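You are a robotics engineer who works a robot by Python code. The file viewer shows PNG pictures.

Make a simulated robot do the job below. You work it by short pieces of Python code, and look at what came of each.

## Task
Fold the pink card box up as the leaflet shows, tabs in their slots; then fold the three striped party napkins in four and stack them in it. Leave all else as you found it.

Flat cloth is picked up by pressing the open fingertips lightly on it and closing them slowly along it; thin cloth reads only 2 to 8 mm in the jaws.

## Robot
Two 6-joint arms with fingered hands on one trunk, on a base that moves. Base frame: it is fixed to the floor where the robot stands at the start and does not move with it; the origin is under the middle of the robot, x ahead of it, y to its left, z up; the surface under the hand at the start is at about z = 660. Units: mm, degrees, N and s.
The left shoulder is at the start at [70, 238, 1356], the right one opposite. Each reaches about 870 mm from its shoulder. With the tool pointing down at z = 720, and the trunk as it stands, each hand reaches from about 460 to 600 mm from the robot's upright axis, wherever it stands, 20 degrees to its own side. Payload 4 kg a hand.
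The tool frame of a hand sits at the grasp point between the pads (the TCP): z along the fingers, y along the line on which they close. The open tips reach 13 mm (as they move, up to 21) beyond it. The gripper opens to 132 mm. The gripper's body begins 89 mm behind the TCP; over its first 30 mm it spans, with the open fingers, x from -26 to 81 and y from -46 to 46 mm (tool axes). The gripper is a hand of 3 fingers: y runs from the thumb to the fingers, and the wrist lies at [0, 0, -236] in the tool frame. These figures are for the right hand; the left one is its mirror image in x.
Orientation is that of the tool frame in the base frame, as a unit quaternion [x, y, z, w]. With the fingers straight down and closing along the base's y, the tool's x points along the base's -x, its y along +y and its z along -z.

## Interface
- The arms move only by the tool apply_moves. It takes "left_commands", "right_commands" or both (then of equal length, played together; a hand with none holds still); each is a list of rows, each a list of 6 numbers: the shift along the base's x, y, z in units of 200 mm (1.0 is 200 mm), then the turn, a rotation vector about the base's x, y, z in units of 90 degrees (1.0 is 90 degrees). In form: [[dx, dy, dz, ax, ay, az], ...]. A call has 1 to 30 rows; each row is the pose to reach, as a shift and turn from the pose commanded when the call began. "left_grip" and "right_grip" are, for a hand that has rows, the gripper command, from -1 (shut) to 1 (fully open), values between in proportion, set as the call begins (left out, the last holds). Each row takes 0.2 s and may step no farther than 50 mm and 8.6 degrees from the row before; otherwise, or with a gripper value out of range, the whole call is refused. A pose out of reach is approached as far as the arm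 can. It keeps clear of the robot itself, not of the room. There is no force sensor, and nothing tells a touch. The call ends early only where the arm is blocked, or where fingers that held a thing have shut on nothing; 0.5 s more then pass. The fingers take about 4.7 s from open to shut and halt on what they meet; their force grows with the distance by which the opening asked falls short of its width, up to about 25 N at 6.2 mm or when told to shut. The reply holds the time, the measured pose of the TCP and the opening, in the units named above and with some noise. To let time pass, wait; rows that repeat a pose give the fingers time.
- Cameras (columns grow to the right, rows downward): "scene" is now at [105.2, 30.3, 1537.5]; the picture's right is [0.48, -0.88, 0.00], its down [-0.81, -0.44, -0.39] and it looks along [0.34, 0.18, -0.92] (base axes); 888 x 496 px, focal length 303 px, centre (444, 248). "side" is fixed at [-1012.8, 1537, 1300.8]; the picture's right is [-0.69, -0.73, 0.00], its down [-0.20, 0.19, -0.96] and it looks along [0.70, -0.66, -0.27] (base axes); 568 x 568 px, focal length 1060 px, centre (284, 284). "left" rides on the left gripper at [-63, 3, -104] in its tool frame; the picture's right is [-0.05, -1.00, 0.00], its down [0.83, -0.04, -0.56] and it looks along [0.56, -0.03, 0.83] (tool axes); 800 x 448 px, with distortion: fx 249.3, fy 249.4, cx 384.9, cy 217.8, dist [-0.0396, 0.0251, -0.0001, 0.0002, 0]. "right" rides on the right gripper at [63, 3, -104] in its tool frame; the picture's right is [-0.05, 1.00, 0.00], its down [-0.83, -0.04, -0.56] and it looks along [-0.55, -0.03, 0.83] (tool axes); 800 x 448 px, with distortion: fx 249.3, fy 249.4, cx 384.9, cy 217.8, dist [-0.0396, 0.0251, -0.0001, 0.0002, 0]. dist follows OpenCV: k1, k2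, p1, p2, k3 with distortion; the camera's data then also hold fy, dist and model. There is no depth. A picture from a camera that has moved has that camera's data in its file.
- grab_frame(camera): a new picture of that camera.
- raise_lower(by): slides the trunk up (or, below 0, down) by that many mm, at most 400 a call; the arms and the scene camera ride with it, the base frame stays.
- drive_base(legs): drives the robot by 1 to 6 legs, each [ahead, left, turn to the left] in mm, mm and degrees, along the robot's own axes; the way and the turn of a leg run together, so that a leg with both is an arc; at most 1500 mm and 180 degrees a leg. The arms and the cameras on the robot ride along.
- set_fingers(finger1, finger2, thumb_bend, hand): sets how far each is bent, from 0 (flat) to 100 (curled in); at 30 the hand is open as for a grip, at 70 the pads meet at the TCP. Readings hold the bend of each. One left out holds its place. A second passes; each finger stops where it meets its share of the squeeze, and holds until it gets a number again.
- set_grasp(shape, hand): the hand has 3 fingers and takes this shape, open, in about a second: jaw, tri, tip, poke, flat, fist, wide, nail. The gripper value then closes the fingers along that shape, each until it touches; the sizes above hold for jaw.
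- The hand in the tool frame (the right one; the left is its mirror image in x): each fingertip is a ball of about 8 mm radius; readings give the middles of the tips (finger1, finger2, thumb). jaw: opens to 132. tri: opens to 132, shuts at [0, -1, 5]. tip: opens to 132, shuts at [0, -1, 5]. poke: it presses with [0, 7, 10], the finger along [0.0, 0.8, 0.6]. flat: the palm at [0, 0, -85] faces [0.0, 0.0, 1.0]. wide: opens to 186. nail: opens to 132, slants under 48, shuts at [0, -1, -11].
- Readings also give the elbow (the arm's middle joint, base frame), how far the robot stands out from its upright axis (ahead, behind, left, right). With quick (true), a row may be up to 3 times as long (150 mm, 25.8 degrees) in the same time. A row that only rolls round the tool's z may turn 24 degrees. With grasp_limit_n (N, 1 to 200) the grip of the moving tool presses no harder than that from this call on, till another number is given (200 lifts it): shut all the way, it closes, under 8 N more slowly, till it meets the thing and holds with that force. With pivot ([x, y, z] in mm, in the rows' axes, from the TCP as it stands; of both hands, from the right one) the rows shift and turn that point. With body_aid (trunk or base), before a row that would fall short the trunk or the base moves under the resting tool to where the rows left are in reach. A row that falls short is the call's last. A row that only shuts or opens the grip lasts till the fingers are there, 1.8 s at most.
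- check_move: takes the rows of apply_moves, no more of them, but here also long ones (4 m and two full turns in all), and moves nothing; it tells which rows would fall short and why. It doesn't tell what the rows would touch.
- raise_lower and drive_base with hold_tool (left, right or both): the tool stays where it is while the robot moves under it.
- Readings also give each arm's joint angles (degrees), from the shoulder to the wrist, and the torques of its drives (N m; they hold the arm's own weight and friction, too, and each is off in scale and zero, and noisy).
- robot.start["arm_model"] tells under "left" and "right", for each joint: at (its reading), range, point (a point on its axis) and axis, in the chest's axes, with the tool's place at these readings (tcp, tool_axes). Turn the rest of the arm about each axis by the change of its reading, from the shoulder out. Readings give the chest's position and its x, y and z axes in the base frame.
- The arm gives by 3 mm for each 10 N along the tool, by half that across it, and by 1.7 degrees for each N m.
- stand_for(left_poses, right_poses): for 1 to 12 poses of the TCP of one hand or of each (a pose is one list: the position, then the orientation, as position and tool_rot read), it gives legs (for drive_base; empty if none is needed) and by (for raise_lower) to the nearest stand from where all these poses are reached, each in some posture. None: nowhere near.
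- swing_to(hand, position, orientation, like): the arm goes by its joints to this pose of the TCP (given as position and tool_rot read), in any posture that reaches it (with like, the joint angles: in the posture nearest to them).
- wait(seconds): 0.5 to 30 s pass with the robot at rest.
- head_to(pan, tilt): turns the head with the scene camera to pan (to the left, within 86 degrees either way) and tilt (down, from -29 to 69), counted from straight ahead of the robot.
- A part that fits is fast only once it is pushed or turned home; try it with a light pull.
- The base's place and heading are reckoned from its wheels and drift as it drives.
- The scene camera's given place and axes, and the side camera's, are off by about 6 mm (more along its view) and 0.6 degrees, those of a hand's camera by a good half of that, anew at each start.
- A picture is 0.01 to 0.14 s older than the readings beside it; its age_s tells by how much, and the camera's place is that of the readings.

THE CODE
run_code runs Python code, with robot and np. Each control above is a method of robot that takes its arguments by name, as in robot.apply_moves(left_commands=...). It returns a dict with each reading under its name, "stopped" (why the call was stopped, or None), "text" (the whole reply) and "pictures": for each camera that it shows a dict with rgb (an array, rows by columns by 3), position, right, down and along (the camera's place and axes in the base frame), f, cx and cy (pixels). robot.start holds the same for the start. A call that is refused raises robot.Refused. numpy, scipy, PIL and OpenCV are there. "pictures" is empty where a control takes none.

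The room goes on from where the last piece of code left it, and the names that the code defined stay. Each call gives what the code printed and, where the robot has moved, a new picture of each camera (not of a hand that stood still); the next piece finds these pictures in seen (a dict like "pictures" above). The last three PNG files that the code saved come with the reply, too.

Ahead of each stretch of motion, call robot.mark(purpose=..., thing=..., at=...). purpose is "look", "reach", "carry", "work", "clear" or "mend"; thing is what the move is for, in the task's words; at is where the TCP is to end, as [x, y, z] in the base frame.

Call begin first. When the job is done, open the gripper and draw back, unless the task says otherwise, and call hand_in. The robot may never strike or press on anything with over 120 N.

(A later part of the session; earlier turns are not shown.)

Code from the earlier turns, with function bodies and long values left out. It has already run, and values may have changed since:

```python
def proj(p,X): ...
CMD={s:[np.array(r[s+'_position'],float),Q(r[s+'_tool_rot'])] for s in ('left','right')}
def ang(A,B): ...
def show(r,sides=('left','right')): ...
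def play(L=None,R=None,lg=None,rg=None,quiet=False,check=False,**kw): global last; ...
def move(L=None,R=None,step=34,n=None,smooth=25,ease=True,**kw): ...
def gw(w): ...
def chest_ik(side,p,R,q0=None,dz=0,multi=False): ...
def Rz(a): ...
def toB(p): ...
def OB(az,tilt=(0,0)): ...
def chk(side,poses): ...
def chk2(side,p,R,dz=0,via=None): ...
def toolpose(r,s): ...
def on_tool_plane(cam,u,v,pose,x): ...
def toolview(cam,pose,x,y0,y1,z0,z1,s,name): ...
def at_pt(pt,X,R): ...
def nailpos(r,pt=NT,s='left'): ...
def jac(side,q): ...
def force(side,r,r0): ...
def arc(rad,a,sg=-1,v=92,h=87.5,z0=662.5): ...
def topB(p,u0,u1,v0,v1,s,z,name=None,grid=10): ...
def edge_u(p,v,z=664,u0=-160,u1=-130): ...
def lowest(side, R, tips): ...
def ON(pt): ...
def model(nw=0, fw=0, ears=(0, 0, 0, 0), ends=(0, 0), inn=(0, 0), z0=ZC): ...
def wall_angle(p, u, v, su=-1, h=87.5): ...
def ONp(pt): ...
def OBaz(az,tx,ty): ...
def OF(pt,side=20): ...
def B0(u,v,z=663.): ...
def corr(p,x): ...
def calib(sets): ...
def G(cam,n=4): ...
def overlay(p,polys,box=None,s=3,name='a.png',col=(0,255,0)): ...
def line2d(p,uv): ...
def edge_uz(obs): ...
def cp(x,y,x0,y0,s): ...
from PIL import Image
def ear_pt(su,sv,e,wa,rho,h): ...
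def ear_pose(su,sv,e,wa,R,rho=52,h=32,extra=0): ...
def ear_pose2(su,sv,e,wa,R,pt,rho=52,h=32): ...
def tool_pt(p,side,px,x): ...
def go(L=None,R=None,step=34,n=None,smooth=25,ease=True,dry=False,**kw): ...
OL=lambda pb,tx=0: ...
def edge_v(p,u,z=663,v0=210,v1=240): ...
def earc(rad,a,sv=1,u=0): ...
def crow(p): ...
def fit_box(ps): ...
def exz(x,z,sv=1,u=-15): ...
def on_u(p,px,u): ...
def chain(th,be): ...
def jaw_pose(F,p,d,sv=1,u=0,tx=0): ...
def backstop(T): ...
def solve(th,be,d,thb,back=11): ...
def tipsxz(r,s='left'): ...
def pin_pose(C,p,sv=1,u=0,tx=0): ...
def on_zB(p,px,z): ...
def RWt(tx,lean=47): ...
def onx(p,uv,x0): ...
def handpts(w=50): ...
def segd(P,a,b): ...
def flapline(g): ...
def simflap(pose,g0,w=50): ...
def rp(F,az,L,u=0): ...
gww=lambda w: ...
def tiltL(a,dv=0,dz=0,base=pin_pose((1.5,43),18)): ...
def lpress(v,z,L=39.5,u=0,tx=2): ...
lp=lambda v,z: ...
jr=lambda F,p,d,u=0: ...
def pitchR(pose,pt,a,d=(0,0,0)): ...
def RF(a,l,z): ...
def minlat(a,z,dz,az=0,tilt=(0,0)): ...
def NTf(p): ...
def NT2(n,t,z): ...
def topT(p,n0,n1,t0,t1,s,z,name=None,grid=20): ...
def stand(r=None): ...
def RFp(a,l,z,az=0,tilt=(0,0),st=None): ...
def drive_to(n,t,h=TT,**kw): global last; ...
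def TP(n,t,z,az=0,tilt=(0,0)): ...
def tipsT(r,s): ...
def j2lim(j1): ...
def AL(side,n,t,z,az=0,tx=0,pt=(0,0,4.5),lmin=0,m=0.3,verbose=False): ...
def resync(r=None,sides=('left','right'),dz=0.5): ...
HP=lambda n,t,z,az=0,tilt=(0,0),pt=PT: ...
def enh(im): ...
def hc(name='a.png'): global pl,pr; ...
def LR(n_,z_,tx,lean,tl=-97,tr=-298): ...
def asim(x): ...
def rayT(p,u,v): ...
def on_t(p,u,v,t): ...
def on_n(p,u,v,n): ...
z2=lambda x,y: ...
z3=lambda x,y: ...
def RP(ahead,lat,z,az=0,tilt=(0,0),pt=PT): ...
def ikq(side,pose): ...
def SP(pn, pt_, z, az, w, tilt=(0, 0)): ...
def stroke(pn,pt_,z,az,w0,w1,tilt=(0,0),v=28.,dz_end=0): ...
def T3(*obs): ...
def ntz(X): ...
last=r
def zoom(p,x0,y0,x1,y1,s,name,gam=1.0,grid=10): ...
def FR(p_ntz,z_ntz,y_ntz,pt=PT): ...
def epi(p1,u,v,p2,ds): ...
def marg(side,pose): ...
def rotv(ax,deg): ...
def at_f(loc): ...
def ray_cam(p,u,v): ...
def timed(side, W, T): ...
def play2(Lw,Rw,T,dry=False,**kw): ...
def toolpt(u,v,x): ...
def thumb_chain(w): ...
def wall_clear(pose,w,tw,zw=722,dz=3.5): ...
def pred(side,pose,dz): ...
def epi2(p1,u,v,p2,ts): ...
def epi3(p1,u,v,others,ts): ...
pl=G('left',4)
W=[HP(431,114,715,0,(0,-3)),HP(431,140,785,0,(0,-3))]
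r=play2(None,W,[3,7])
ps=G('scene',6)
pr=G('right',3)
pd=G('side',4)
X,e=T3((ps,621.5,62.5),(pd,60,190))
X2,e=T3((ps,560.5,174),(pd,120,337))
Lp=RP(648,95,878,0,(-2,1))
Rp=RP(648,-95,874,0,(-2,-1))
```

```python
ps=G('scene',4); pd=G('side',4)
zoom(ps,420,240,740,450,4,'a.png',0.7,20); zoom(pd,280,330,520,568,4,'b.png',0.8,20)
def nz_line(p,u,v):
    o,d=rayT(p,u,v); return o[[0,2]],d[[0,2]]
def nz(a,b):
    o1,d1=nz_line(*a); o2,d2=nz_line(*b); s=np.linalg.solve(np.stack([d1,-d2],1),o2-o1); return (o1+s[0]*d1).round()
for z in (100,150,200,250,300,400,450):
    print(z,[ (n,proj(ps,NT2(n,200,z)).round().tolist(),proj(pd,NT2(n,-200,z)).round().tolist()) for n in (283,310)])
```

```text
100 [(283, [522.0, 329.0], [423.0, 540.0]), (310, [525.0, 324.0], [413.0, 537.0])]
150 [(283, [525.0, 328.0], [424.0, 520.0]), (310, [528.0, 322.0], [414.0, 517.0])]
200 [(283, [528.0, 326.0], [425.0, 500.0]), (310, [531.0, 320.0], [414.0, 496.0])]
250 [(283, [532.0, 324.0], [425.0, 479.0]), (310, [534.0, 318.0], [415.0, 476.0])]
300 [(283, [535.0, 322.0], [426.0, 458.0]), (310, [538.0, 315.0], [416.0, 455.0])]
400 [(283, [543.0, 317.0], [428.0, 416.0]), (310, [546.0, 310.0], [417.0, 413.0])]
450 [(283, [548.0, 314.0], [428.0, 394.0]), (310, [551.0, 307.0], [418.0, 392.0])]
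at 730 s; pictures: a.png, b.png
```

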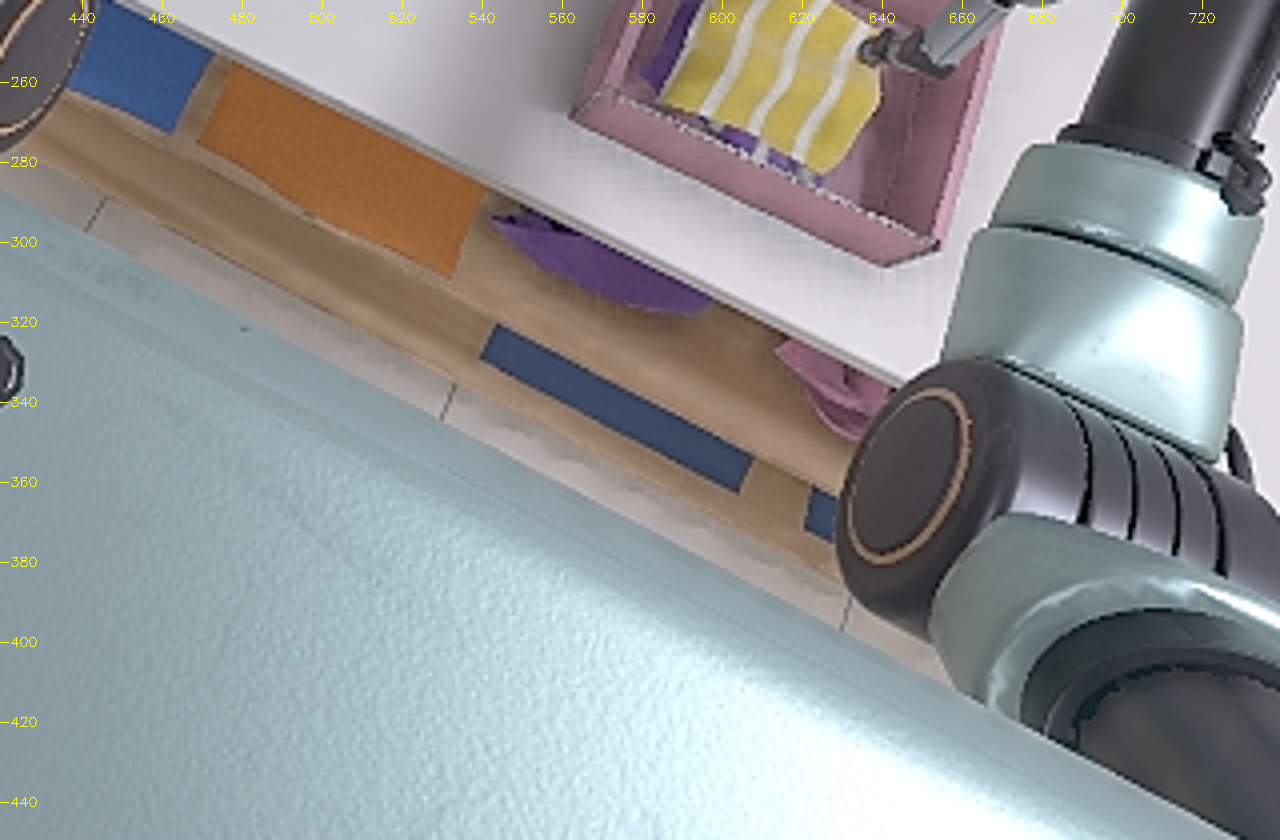

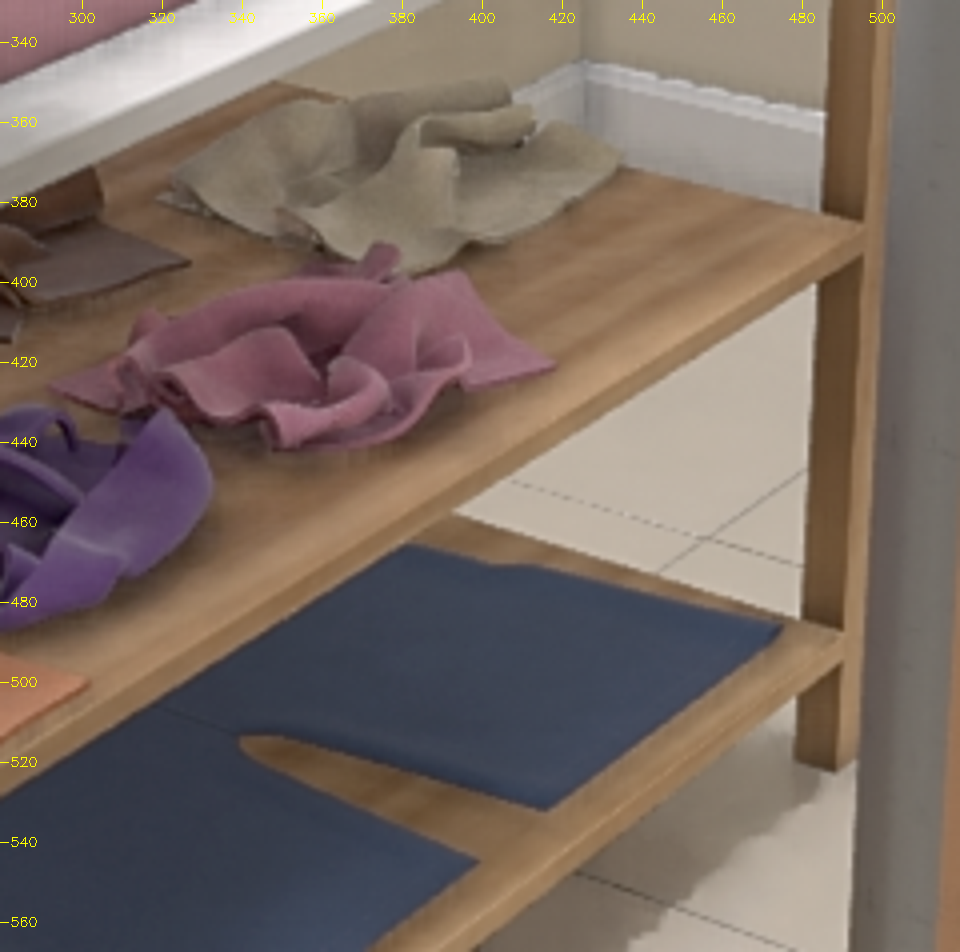

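```python
for dz in (-150,-170,-190,-210):
    row=[]
    for a,z,tx in ((670,666,0),(670,740,-2),(670,790,-8),(620,720,-5),(560,679,-5),(520,690,0),(590,666,0)):
        res=None
        for L in range(0,40,1):
            e,q=chest_ik('right',*RP(a,-95,z,0,(tx,-L)),dz=dz,multi=True)
            if e<1 and q[1]>=j2lim(q[0])+0.5: res=(L,int(q[3]),int(q[5])); break
        row.append(res)
    print(dz,row)
for dz in (-170,-190):
  for a,l,z,tl in ((590,-155,666,(0,0)),(600,-170,666,(0,0)),(600,-170,800,(-6,-3)),(600,-170,870,(-14,-3)),(600,-240,870,(-16,0))):
    e,q=chest_ik('right',*RP(a,l,z,-90,tl),dz=dz,multi=True); print(dz,a,l,z,tl,round(e,1),round(q[1]-j2lim(q[0]),1),q.round())
```

```text
-150 [(5, 10, -77), (0, 40, -97), (1, 57, -104), (7, 69, -104), (20, 85, -103), (22, 91, -111), (9, 67, -102)]
-170 [(0, 16, -83), (0, 42, -100), (1, 58, -106), (7, 71, -107), (20, 87, -107), (22, 93, -114), (10, 69, -105)]
-190 [(0, 26, -89), (0, 44, -103), (1, 59, -108), (6, 72, -109), (20, 89, -110), (29, 94, -114), (10, 72, -108)]
-210 [(0, 31, -93), (0, 45, -105), (1, 59, -110), (6, 73, -112), (20, 90, -112), (34, 95, -114), (9, 73, -111)]
-170 590 -155 666 (0, 0) 0.0 3.0 [  36.  -11.    0.   71.   -9. -108.   94.]
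-170 600 -170 666 (0, 0) 0.0 5.8 [  38.   -9.    0.   69.   -7. -107.   93.]
-170 600 -170 800 (-6, -3) 36.2 6.8 [  43.   -9.    0.   82.   -6. -115.   93.]
-170 600 -170 870 (-14, -3) 54.1 3.2 [  42.  -13.    0.   93.  -11. -115.   90.]
-170 600 -240 870 (-16, 0) 53.8 15.4 [  41.   -0.    0.   96.   -0. -115.   90.]
-190 590 -155 666 (0, 0) 0.0 3.1 [  37.  -11.    0.   73.  -10. -111.   93.]
-190 600 -170 666 (0, 0) 0.0 5.9 [  39.   -9.    0.   71.   -7. -110.   93.]
-190 600 -170 800 (-6, -3) 47.9 7.2 [  45.   -9.    0.   81.   -6. -115.   93.]
-190 600 -170 870 (-14, -3) 64.8 3.3 [  44.  -13.    0.   93.  -12. -115.   90.]
-190 600 -240 870 (-16, 0) 64.8 16.1 [  43.   -0.    0.   95.   -0. -115.   90.]
at 730 s; pictures: none, as the robot has not moved
```

```python
Lp=RP(666,95,935,0,(-2,1)); Rp=RP(666,-95,931,0,(-2,-1))
print(marg('left',Lp),marg('right',Rp))
robot.mark(purpose='reach',thing='teal striped napkin',at=NT2(667,470,750).round().tolist())
r=go(L=[Lp],R=[Rp],n=9,ease=False,lg=gw(56),rg=gww(56),grasp_limit_n=200)
r=drive_to(0,565); resync()
pd=G('side',2); ps=G('scene',3)
Image.fromarray(topT(ps,500,830,400,720,3,662.5,None,20)).save('a.png')
```

```text
(0.0, 2.6, [59.0, -14.0, 0.0, 48.0, -7.0, -105.0, 10.0]) (0.0, 2.1, [59.0, -15.0, 0.0, 47.0, -7.0, -104.0, 10.0])
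left [447.4, 550.9, 938.5] err [ 0.4  1.3 -1. ] 0.7deg w 55.1 q [57.3, -14.5, 0.0, 50.9, -7.7, -105.9, 10.4] tq [20.97, -2.0, 0.5, 4.07, 0.07, -0.04, -0.05] tips [[-11.7, 36.8, 5.0], [11.8, 35.8, 6.1], [0.4, -35.9, 4.1]]
right [477.4, 363.2, 938.9] err [1.3 1.5 3.4] 1.0deg w 55.4 q [58.5, -14.4, 0.0, 48.8, -6.2, -105.5, 9.9] tq [15.92, -2.66, -0.15, 6.14, 0.12, -0.07, -0.09] tips [[12.0, 36.1, 5.1], [-12.6, 36.0, 5.5], [0.1, -37.5, 4.5]]
chest [-190.8, 354.3, 1245.6] t 732.3
leg [143.2, 185.9, -0.3] now [  2.9 565. ] 8.4 None
left [564.9, 755.1, 939.0] err [ 0.1  3.2 -0.5] 0.7deg w 55.1 q [57.3, -14.5, 0.0, 50.9, -7.6, -105.9, 10.4] tq [21.11, -2.86, 0.51, 4.21, -0.01, -0.06, -0.04] tips [[-11.7, 36.8, 5.0], [11.8, 35.8, 6.1], [0.4, -35.9, 4.1]]
right [592.9, 567.4, 939.7] err [0.  3.6 4.2] 1.1deg w 55.4 q [58.3, -14.4, 0.0, 49.2, -6.2, -105.7, 9.9] tq [15.65, -2.79, -0.1, 6.25, 0.0, -0.04, -0.08] tips [[12.0, 36.1, 5.1], [-12.6, 36.0, 5.5], [0.1, -37.5, 4.5]]
chest [-75.1, 563.1, 1245.6] t 734.7
at 735 s; pictures: scene, right, left, side, a.png
```

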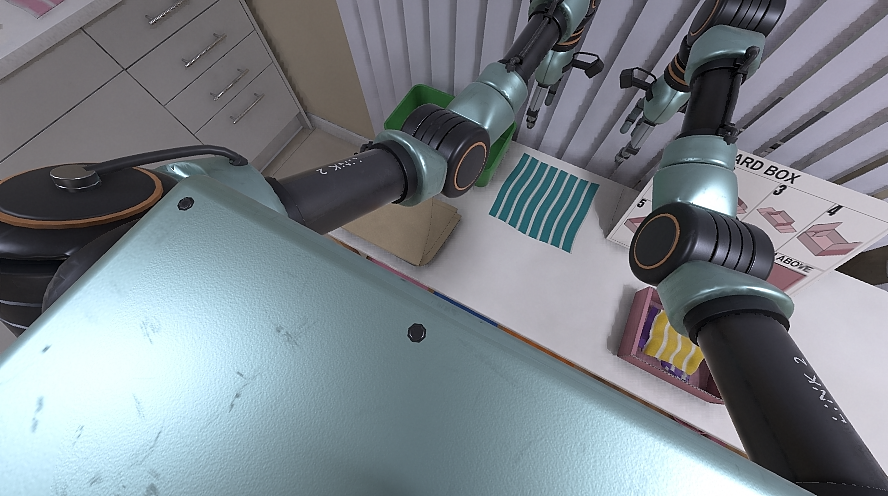

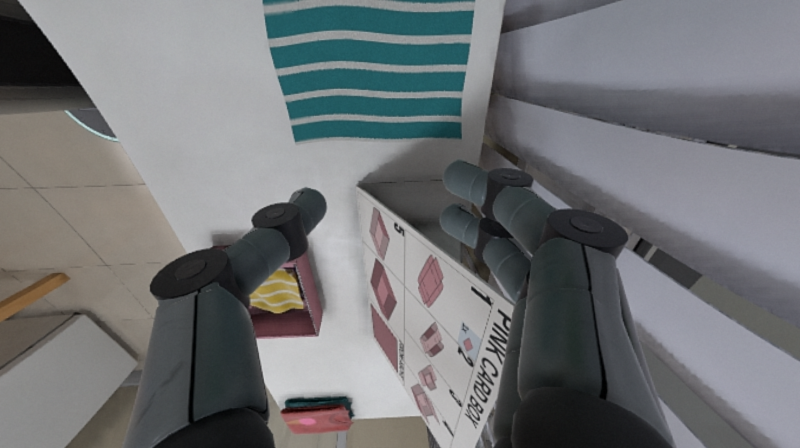

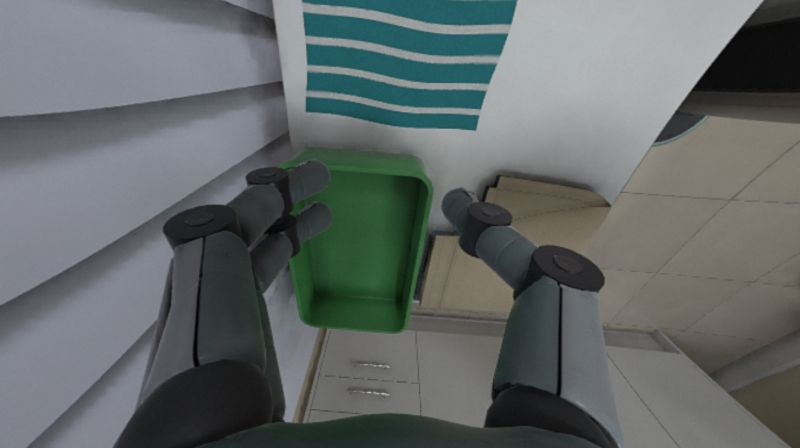

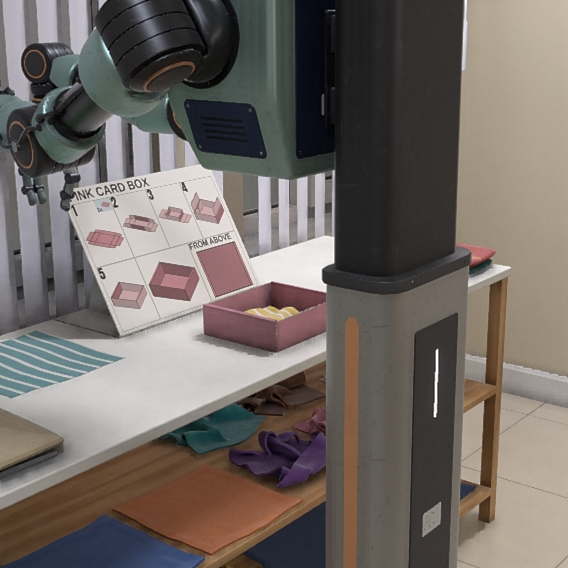

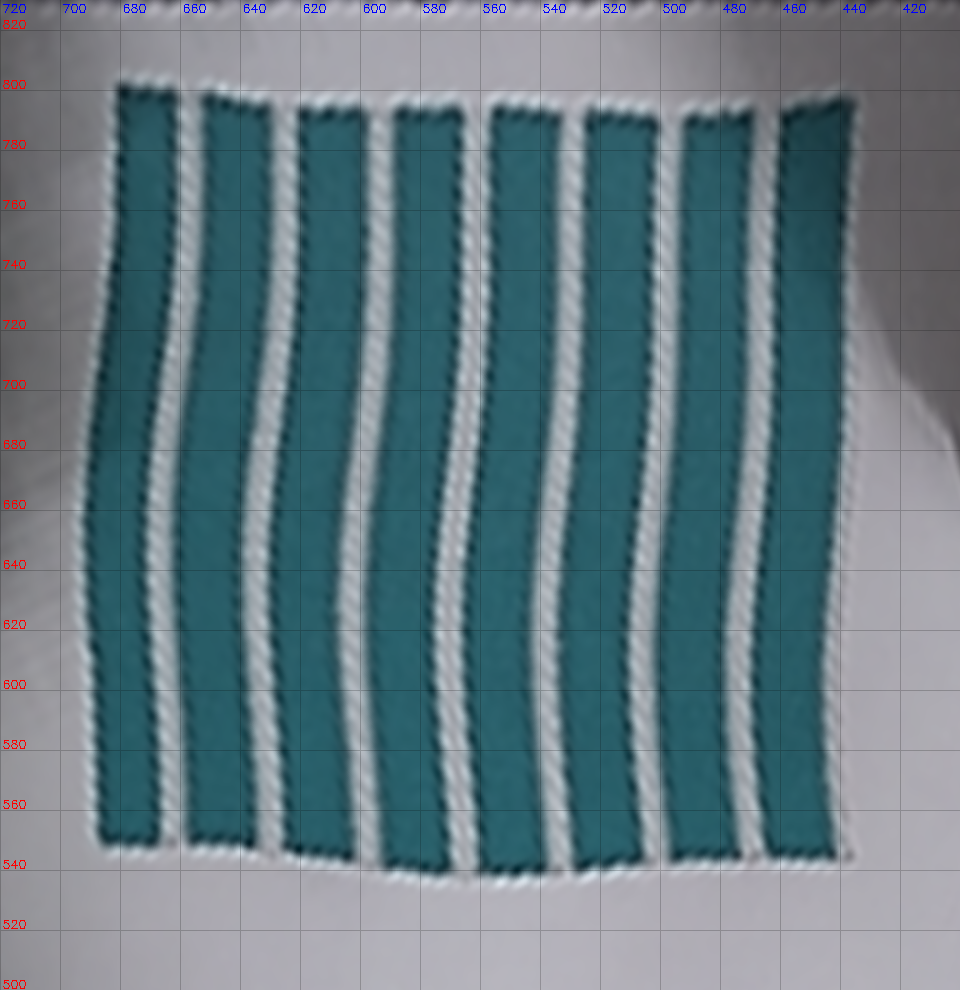

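```python
print(last['left_elbow'],last['right_elbow'])
r=robot.raise_lower(by=-185); last=r
for s in ('left','right'): CMD[s][0]=CMD[s][0]+np.array([0,0,r['chest position'][2]-1245.6])
show(r); print(tipsT(r,'left'),tipsT(r,'right'))
hc('c.png')
Image.fromarray(np.hstack([topT(pl,520,820,560,720,3,662.5,None,10),topT(pr,520,820,410,570,3,662.5,None,10)])).resize((1280,1200),Image.BICUBIC).save('a.png')
```

```text
[241.0, 769.0, 1104.0] [289.0, 457.0, 1108.0]
left [564.3, 755.5, 754.9] err [-0.6  0.4  0.9] 0.7deg w 55.1 q [57.5, -14.5, 0.0, 50.9, -7.6, -106.0, 10.4] tq [21.26, -2.83, 0.54, 3.74, 0.02, 0.05, -0.01] tips [[-11.7, 36.8, 5.0], [11.8, 35.8, 6.1], [0.4, -35.9, 4.1]]
right [592.9, 567.2, 755.5] err [ 0.  -0.2  5.5] 1.1deg w 55.4 q [58.6, -14.3, 0.0, 48.9, -6.1, -105.6, 9.9] tq [15.96, -2.95, -0.05, 5.99, -0.05, -0.01, -0.06] tips [[12.0, 36.1, 5.1], [-12.6, 36.0, 5.5], [0.1, -37.5, 4.5]]
chest [-75.9, 563.2, 1060.1] t 737.5
[[705.7, 653.5, 751.8], [704.5, 677.0, 750.2], [632.9, 664.9, 749.2]] [[705.6, 486.9, 752.1], [705.7, 462.3, 750.8], [632.1, 474.6, 749.7]]
at 738 s; pictures: scene, right, left, side, c.png, a.png
```

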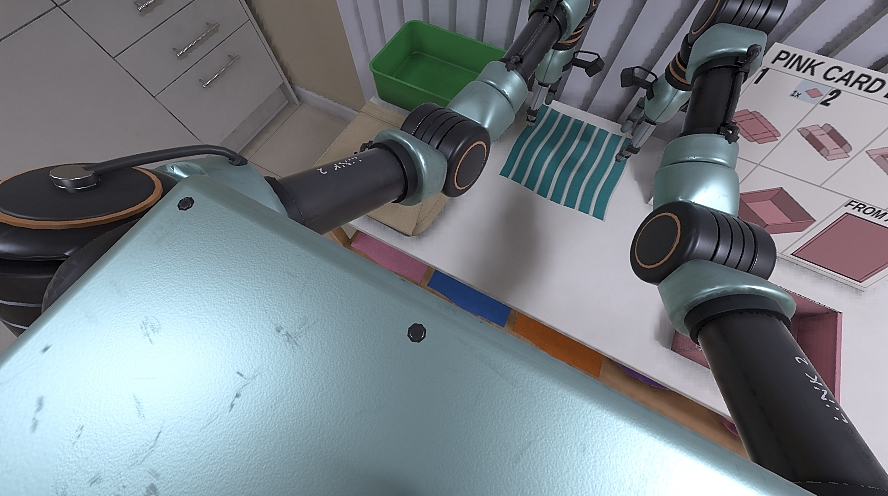

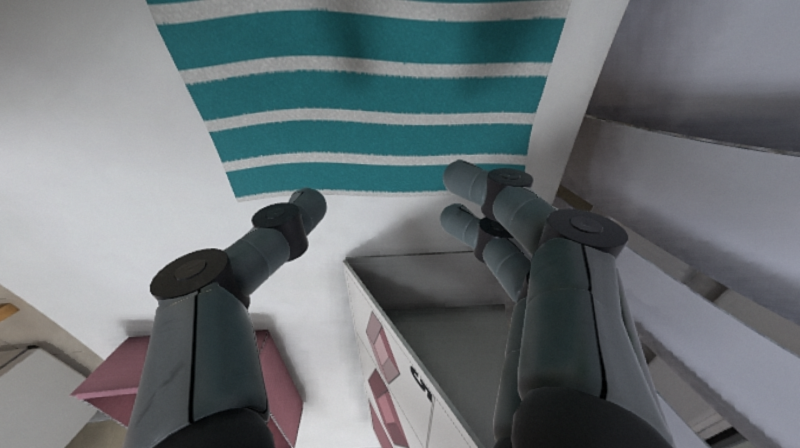

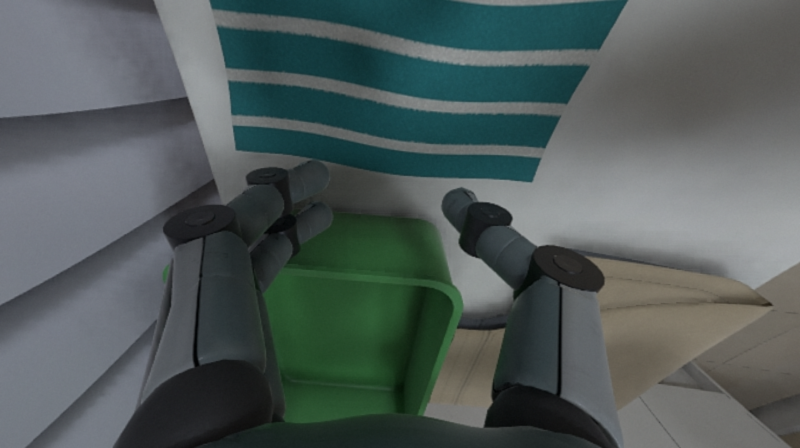

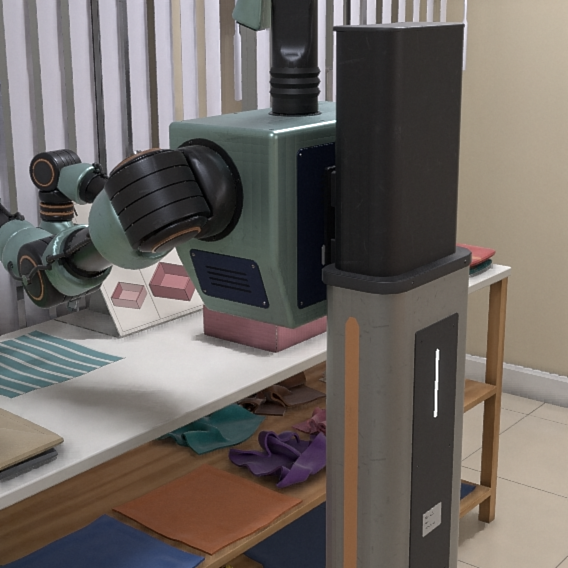

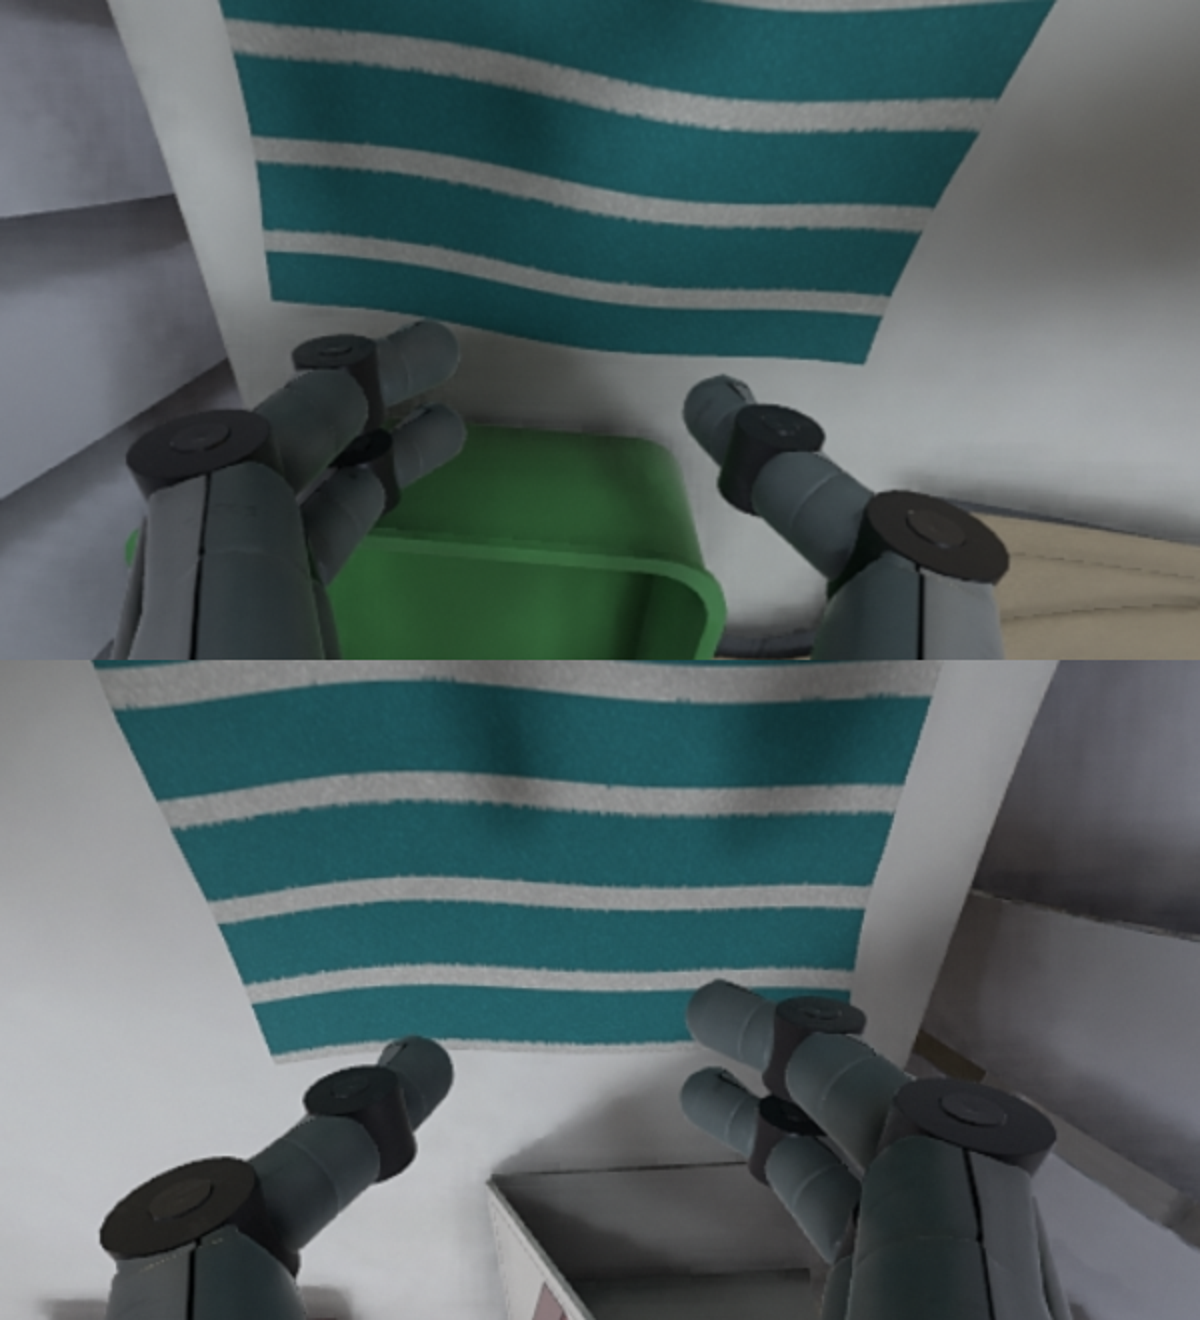

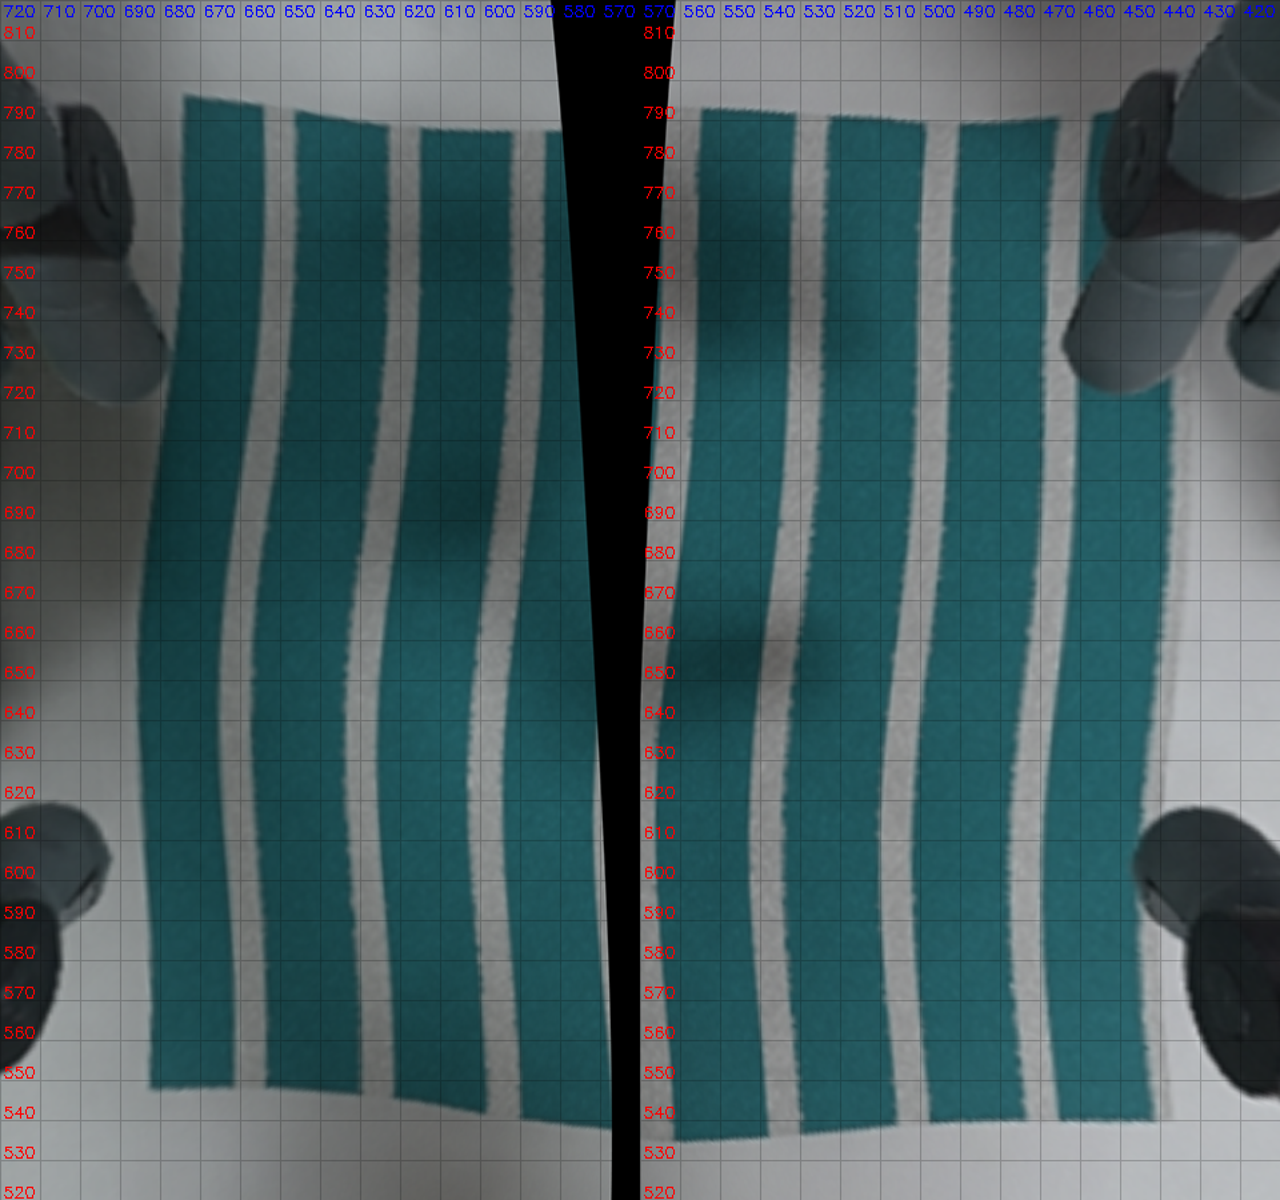

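```python
def TL(z,tx=-1): return HP(670.5,657,z,-2,(tx,0.3))
def TR(z,tx=-1): return HP(665.7,461,z,-2,(tx,-0.3))
print(marg('left',TL(667)),marg('right',TR(664)))
r0=last
robot.mark(purpose='reach',thing='teal striped napkin: middle line for the first fold',at=TR(665)[0].round().tolist())
play2([TL(690),TL(667.6)],[TR(686),TR(664.8)],[4,8],dry=True)
r=play2([TL(690),TL(667.6)],[TR(686),TR(664.8)],[4,8])
for s in ('left','right'): print(tipsT(r,s),force(s,r,r0))
hc('c.png')
Image.fromarray(np.hstack([topT(pl,520,820,560,720,3,662.5,None,10),topT(pr,520,820,410,570,3,662.5,None,10)])).resize((1280,1200),Image.BICUBIC).save('a.png')
```

```text
(0.0, 2.9, [59.0, -14.0, 0.0, 32.0, -7.0, -91.0, 10.0]) (0.0, 3.9, [56.0, -13.0, 0.0, 38.0, -7.0, -93.0, 12.0])
in reach
left [567.2, 747.8, 675.3] err [-0.  -0.1  3.2] 0.8deg w 55.4 q [57.5, -14.3, 0.0, 36.1, -7.6, -92.5, 10.1] tq [19.02, -1.58, 0.51, 2.99, 0.1, 0.18, 0.0] tips [[-11.7, 36.8, 5.0], [11.8, 35.8, 6.1], [0.4, -35.9, 4.1]]
right [590.7, 553.1, 675.4] err [-0.4 -0.2  6.1] 1.1deg w 55.6 q [55.1, -12.6, 0.0, 41.0, -6.0, -95.4, 11.2] tq [15.08, -1.64, 0.07, 5.39, 0.01, 0.22, -0.08] tips [[12.0, 36.1, 5.1], [-12.6, 36.0, 5.5], [0.1, -37.5, 4.5]]
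chest [-77.0, 562.8, 1060.3] t 739.4
[[707.0, 644.2, 671.5], [706.6, 667.7, 670.2], [634.6, 658.2, 670.1]] [-1.2 -0.9  4.2]
[[701.7, 472.0, 671.3], [700.9, 447.4, 670.3], [627.8, 462.1, 670.2]] [-1.3  1.2  2.4]
at 739 s; pictures: scene, right, left, side, c.png, a.png
```

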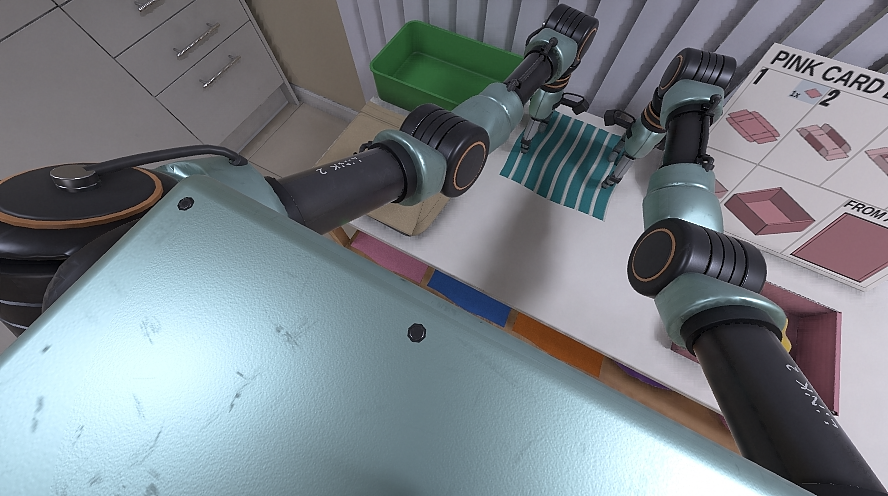

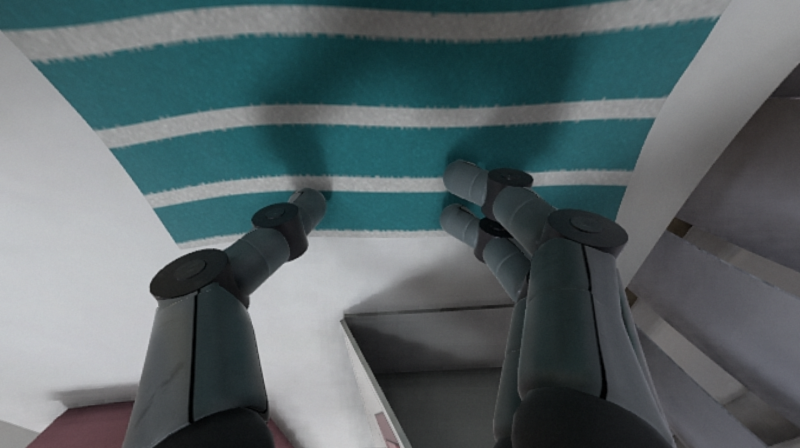

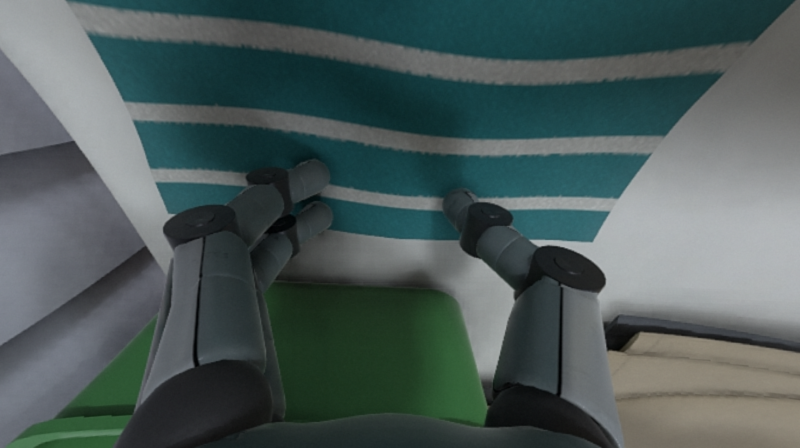

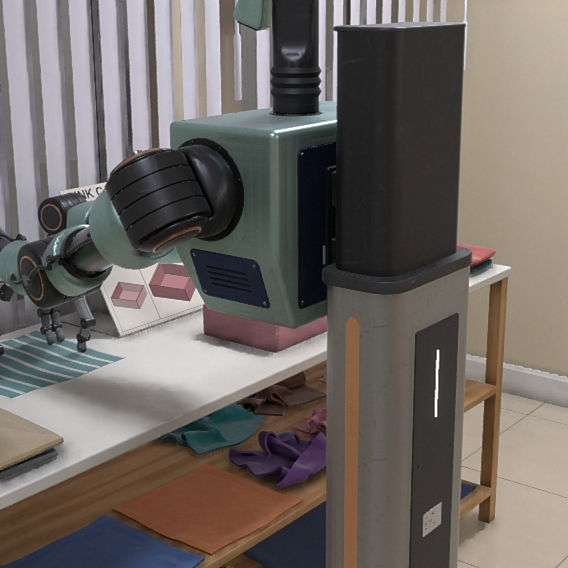

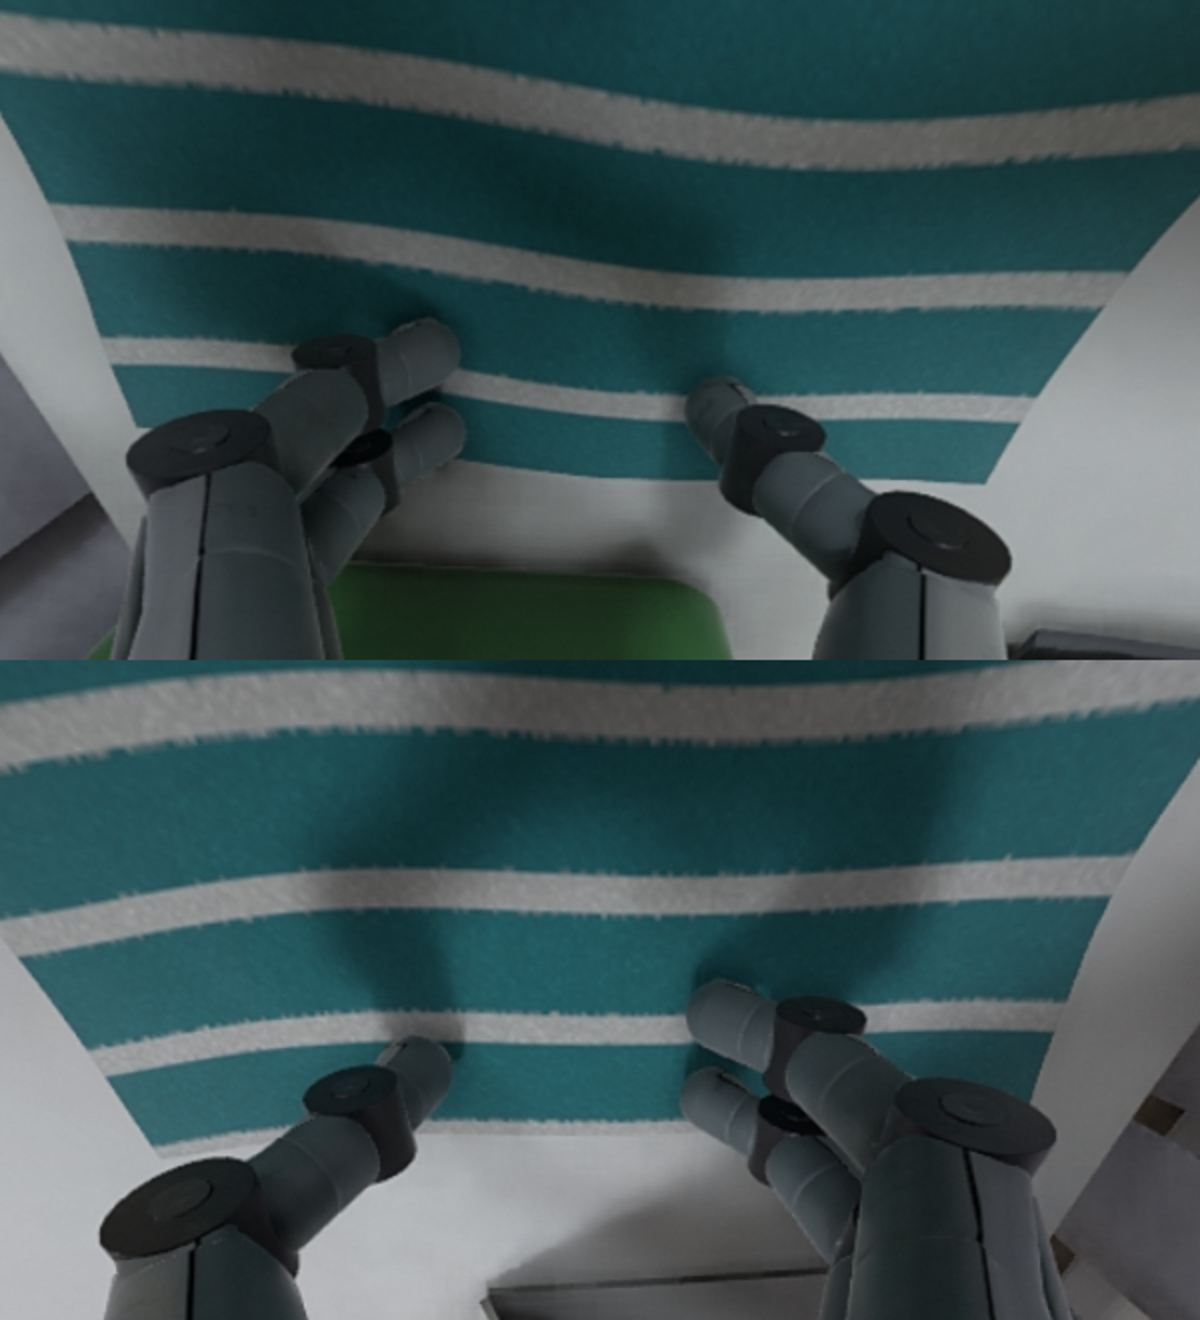

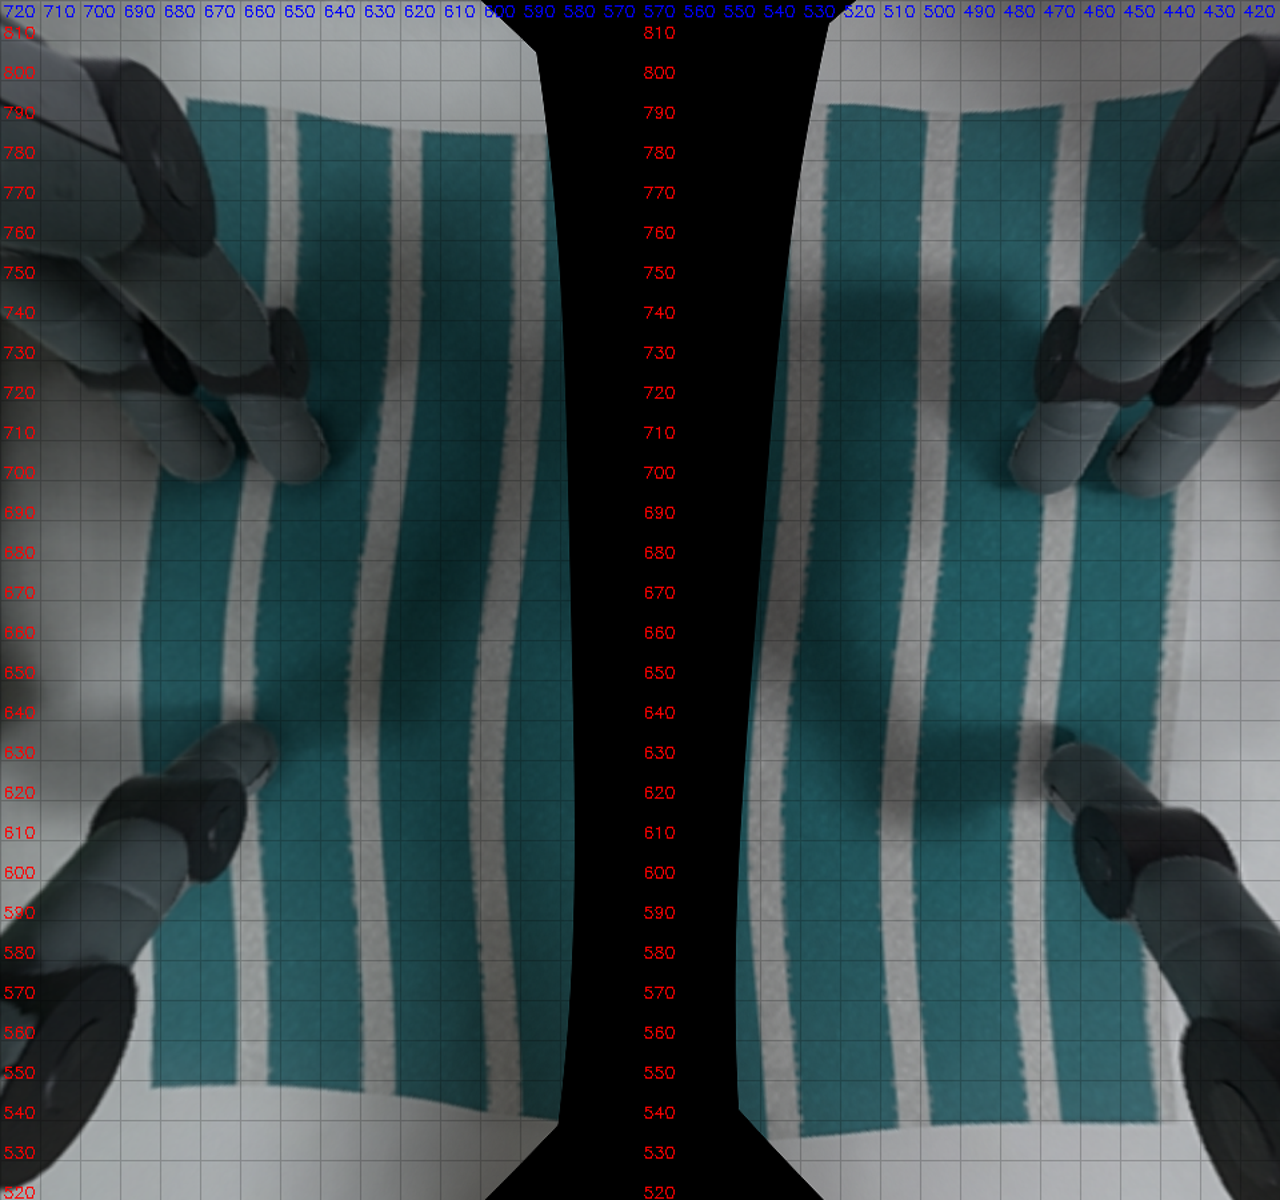

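```python
robot.mark(purpose='work',thing='teal striped napkin: pinch for the first fold',at=TR(663)[0].round().tolist())
r=play([TL(666.3,-0.8)],[TR(662.4,-0.8)])
for s in ('left','right'): print(tipsT(r,s),force(s,r,r0))
r=play([TL(666.0,-1.2)]*3,[TR(662.1,-1.2)]*3,lg=gw(38),rg=gww(38),grasp_limit_n=10)
for s in ('left','right'): print(tipsT(r,s),force(s,r,r0))
hc('c.png')
Image.fromarray(np.hstack([topT(pl,520,820,560,720,3,662.5,None,10),topT(pr,520,820,410,570,3,662.5,None,10)])).resize((1280,1200),Image.BICUBIC).save('a.png')
```

```text
left [567.2, 747.8, 675.0] err [-0.1 -0.1  4.2] 0.8deg w 55.4 q [58.2, -14.2, 0.0, 34.7, -7.3, -92.1, 10.3] tq [18.21, -1.29, 0.46, 2.68, 0.0, 0.17, -0.02] tips [[-11.7, 36.8, 5.0], [11.8, 35.8, 6.1], [0.4, -35.9, 4.1]]
right [590.9, 553.2, 675.2] err [-0.3 -0.1  8.3] 1.0deg w 55.9 q [55.5, -12.5, 0.0, 40.2, -6.0, -95.1, 11.3] tq [13.34, -2.15, -0.01, 3.83, 0.17, 0.45, -0.03] tips [[12.0, 36.1, 5.1], [-12.6, 36.0, 5.5], [0.1, -37.5, 4.5]]
chest [-77.6, 562.7, 1060.2] t 740.1
[[706.9, 644.2, 671.0], [706.6, 667.7, 669.7], [634.6, 658.2, 670.0]] [-1.3 -1.2  5.6]
[[701.9, 472.0, 670.9], [701.1, 447.5, 670.0], [628.0, 462.2, 670.1]] [-1.9  0.   6.2]
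left [566.5, 748.1, 673.9] err [-0.7  0.2  3.4] 0.5deg w 36.5 q [58.2, -14.2, 0.0, 34.6, -7.3, -92.1, 10.2] tq [19.07, -1.6, 0.52, 3.62, -0.09, 0.29, -0.05] tips [[-11.9, 23.5, 4.0], [12.1, 21.8, 4.0], [0.4, -26.0, 2.5]]
right [590.2, 553.3, 675.6] err [-0.9  0.   9. ] 1.1deg w 42.7 q [55.6, -12.5, 0.0, 40.2, -5.9, -95.2, 11.3] tq [13.45, -1.13, 0.0, 3.95, -0.09, 0.74, -0.06] tips [[11.7, 27.6, 5.3], [-11.4, 28.2, 5.4], [-0.6, -33.1, 3.4]]
chest [-77.9, 562.9, 1060.1] t 741.2
[[693.0, 644.8, 670.5], [691.9, 668.8, 670.3], [643.8, 658.4, 670.8]] [-2.  -0.8  4.3]
[[692.7, 472.2, 671.0], [692.6, 449.1, 670.3], [631.6, 461.5, 671.7]] [-3.4  1.1  7. ]
at 742 s; pictures: scene, right, left, side, c.png, a.png
```

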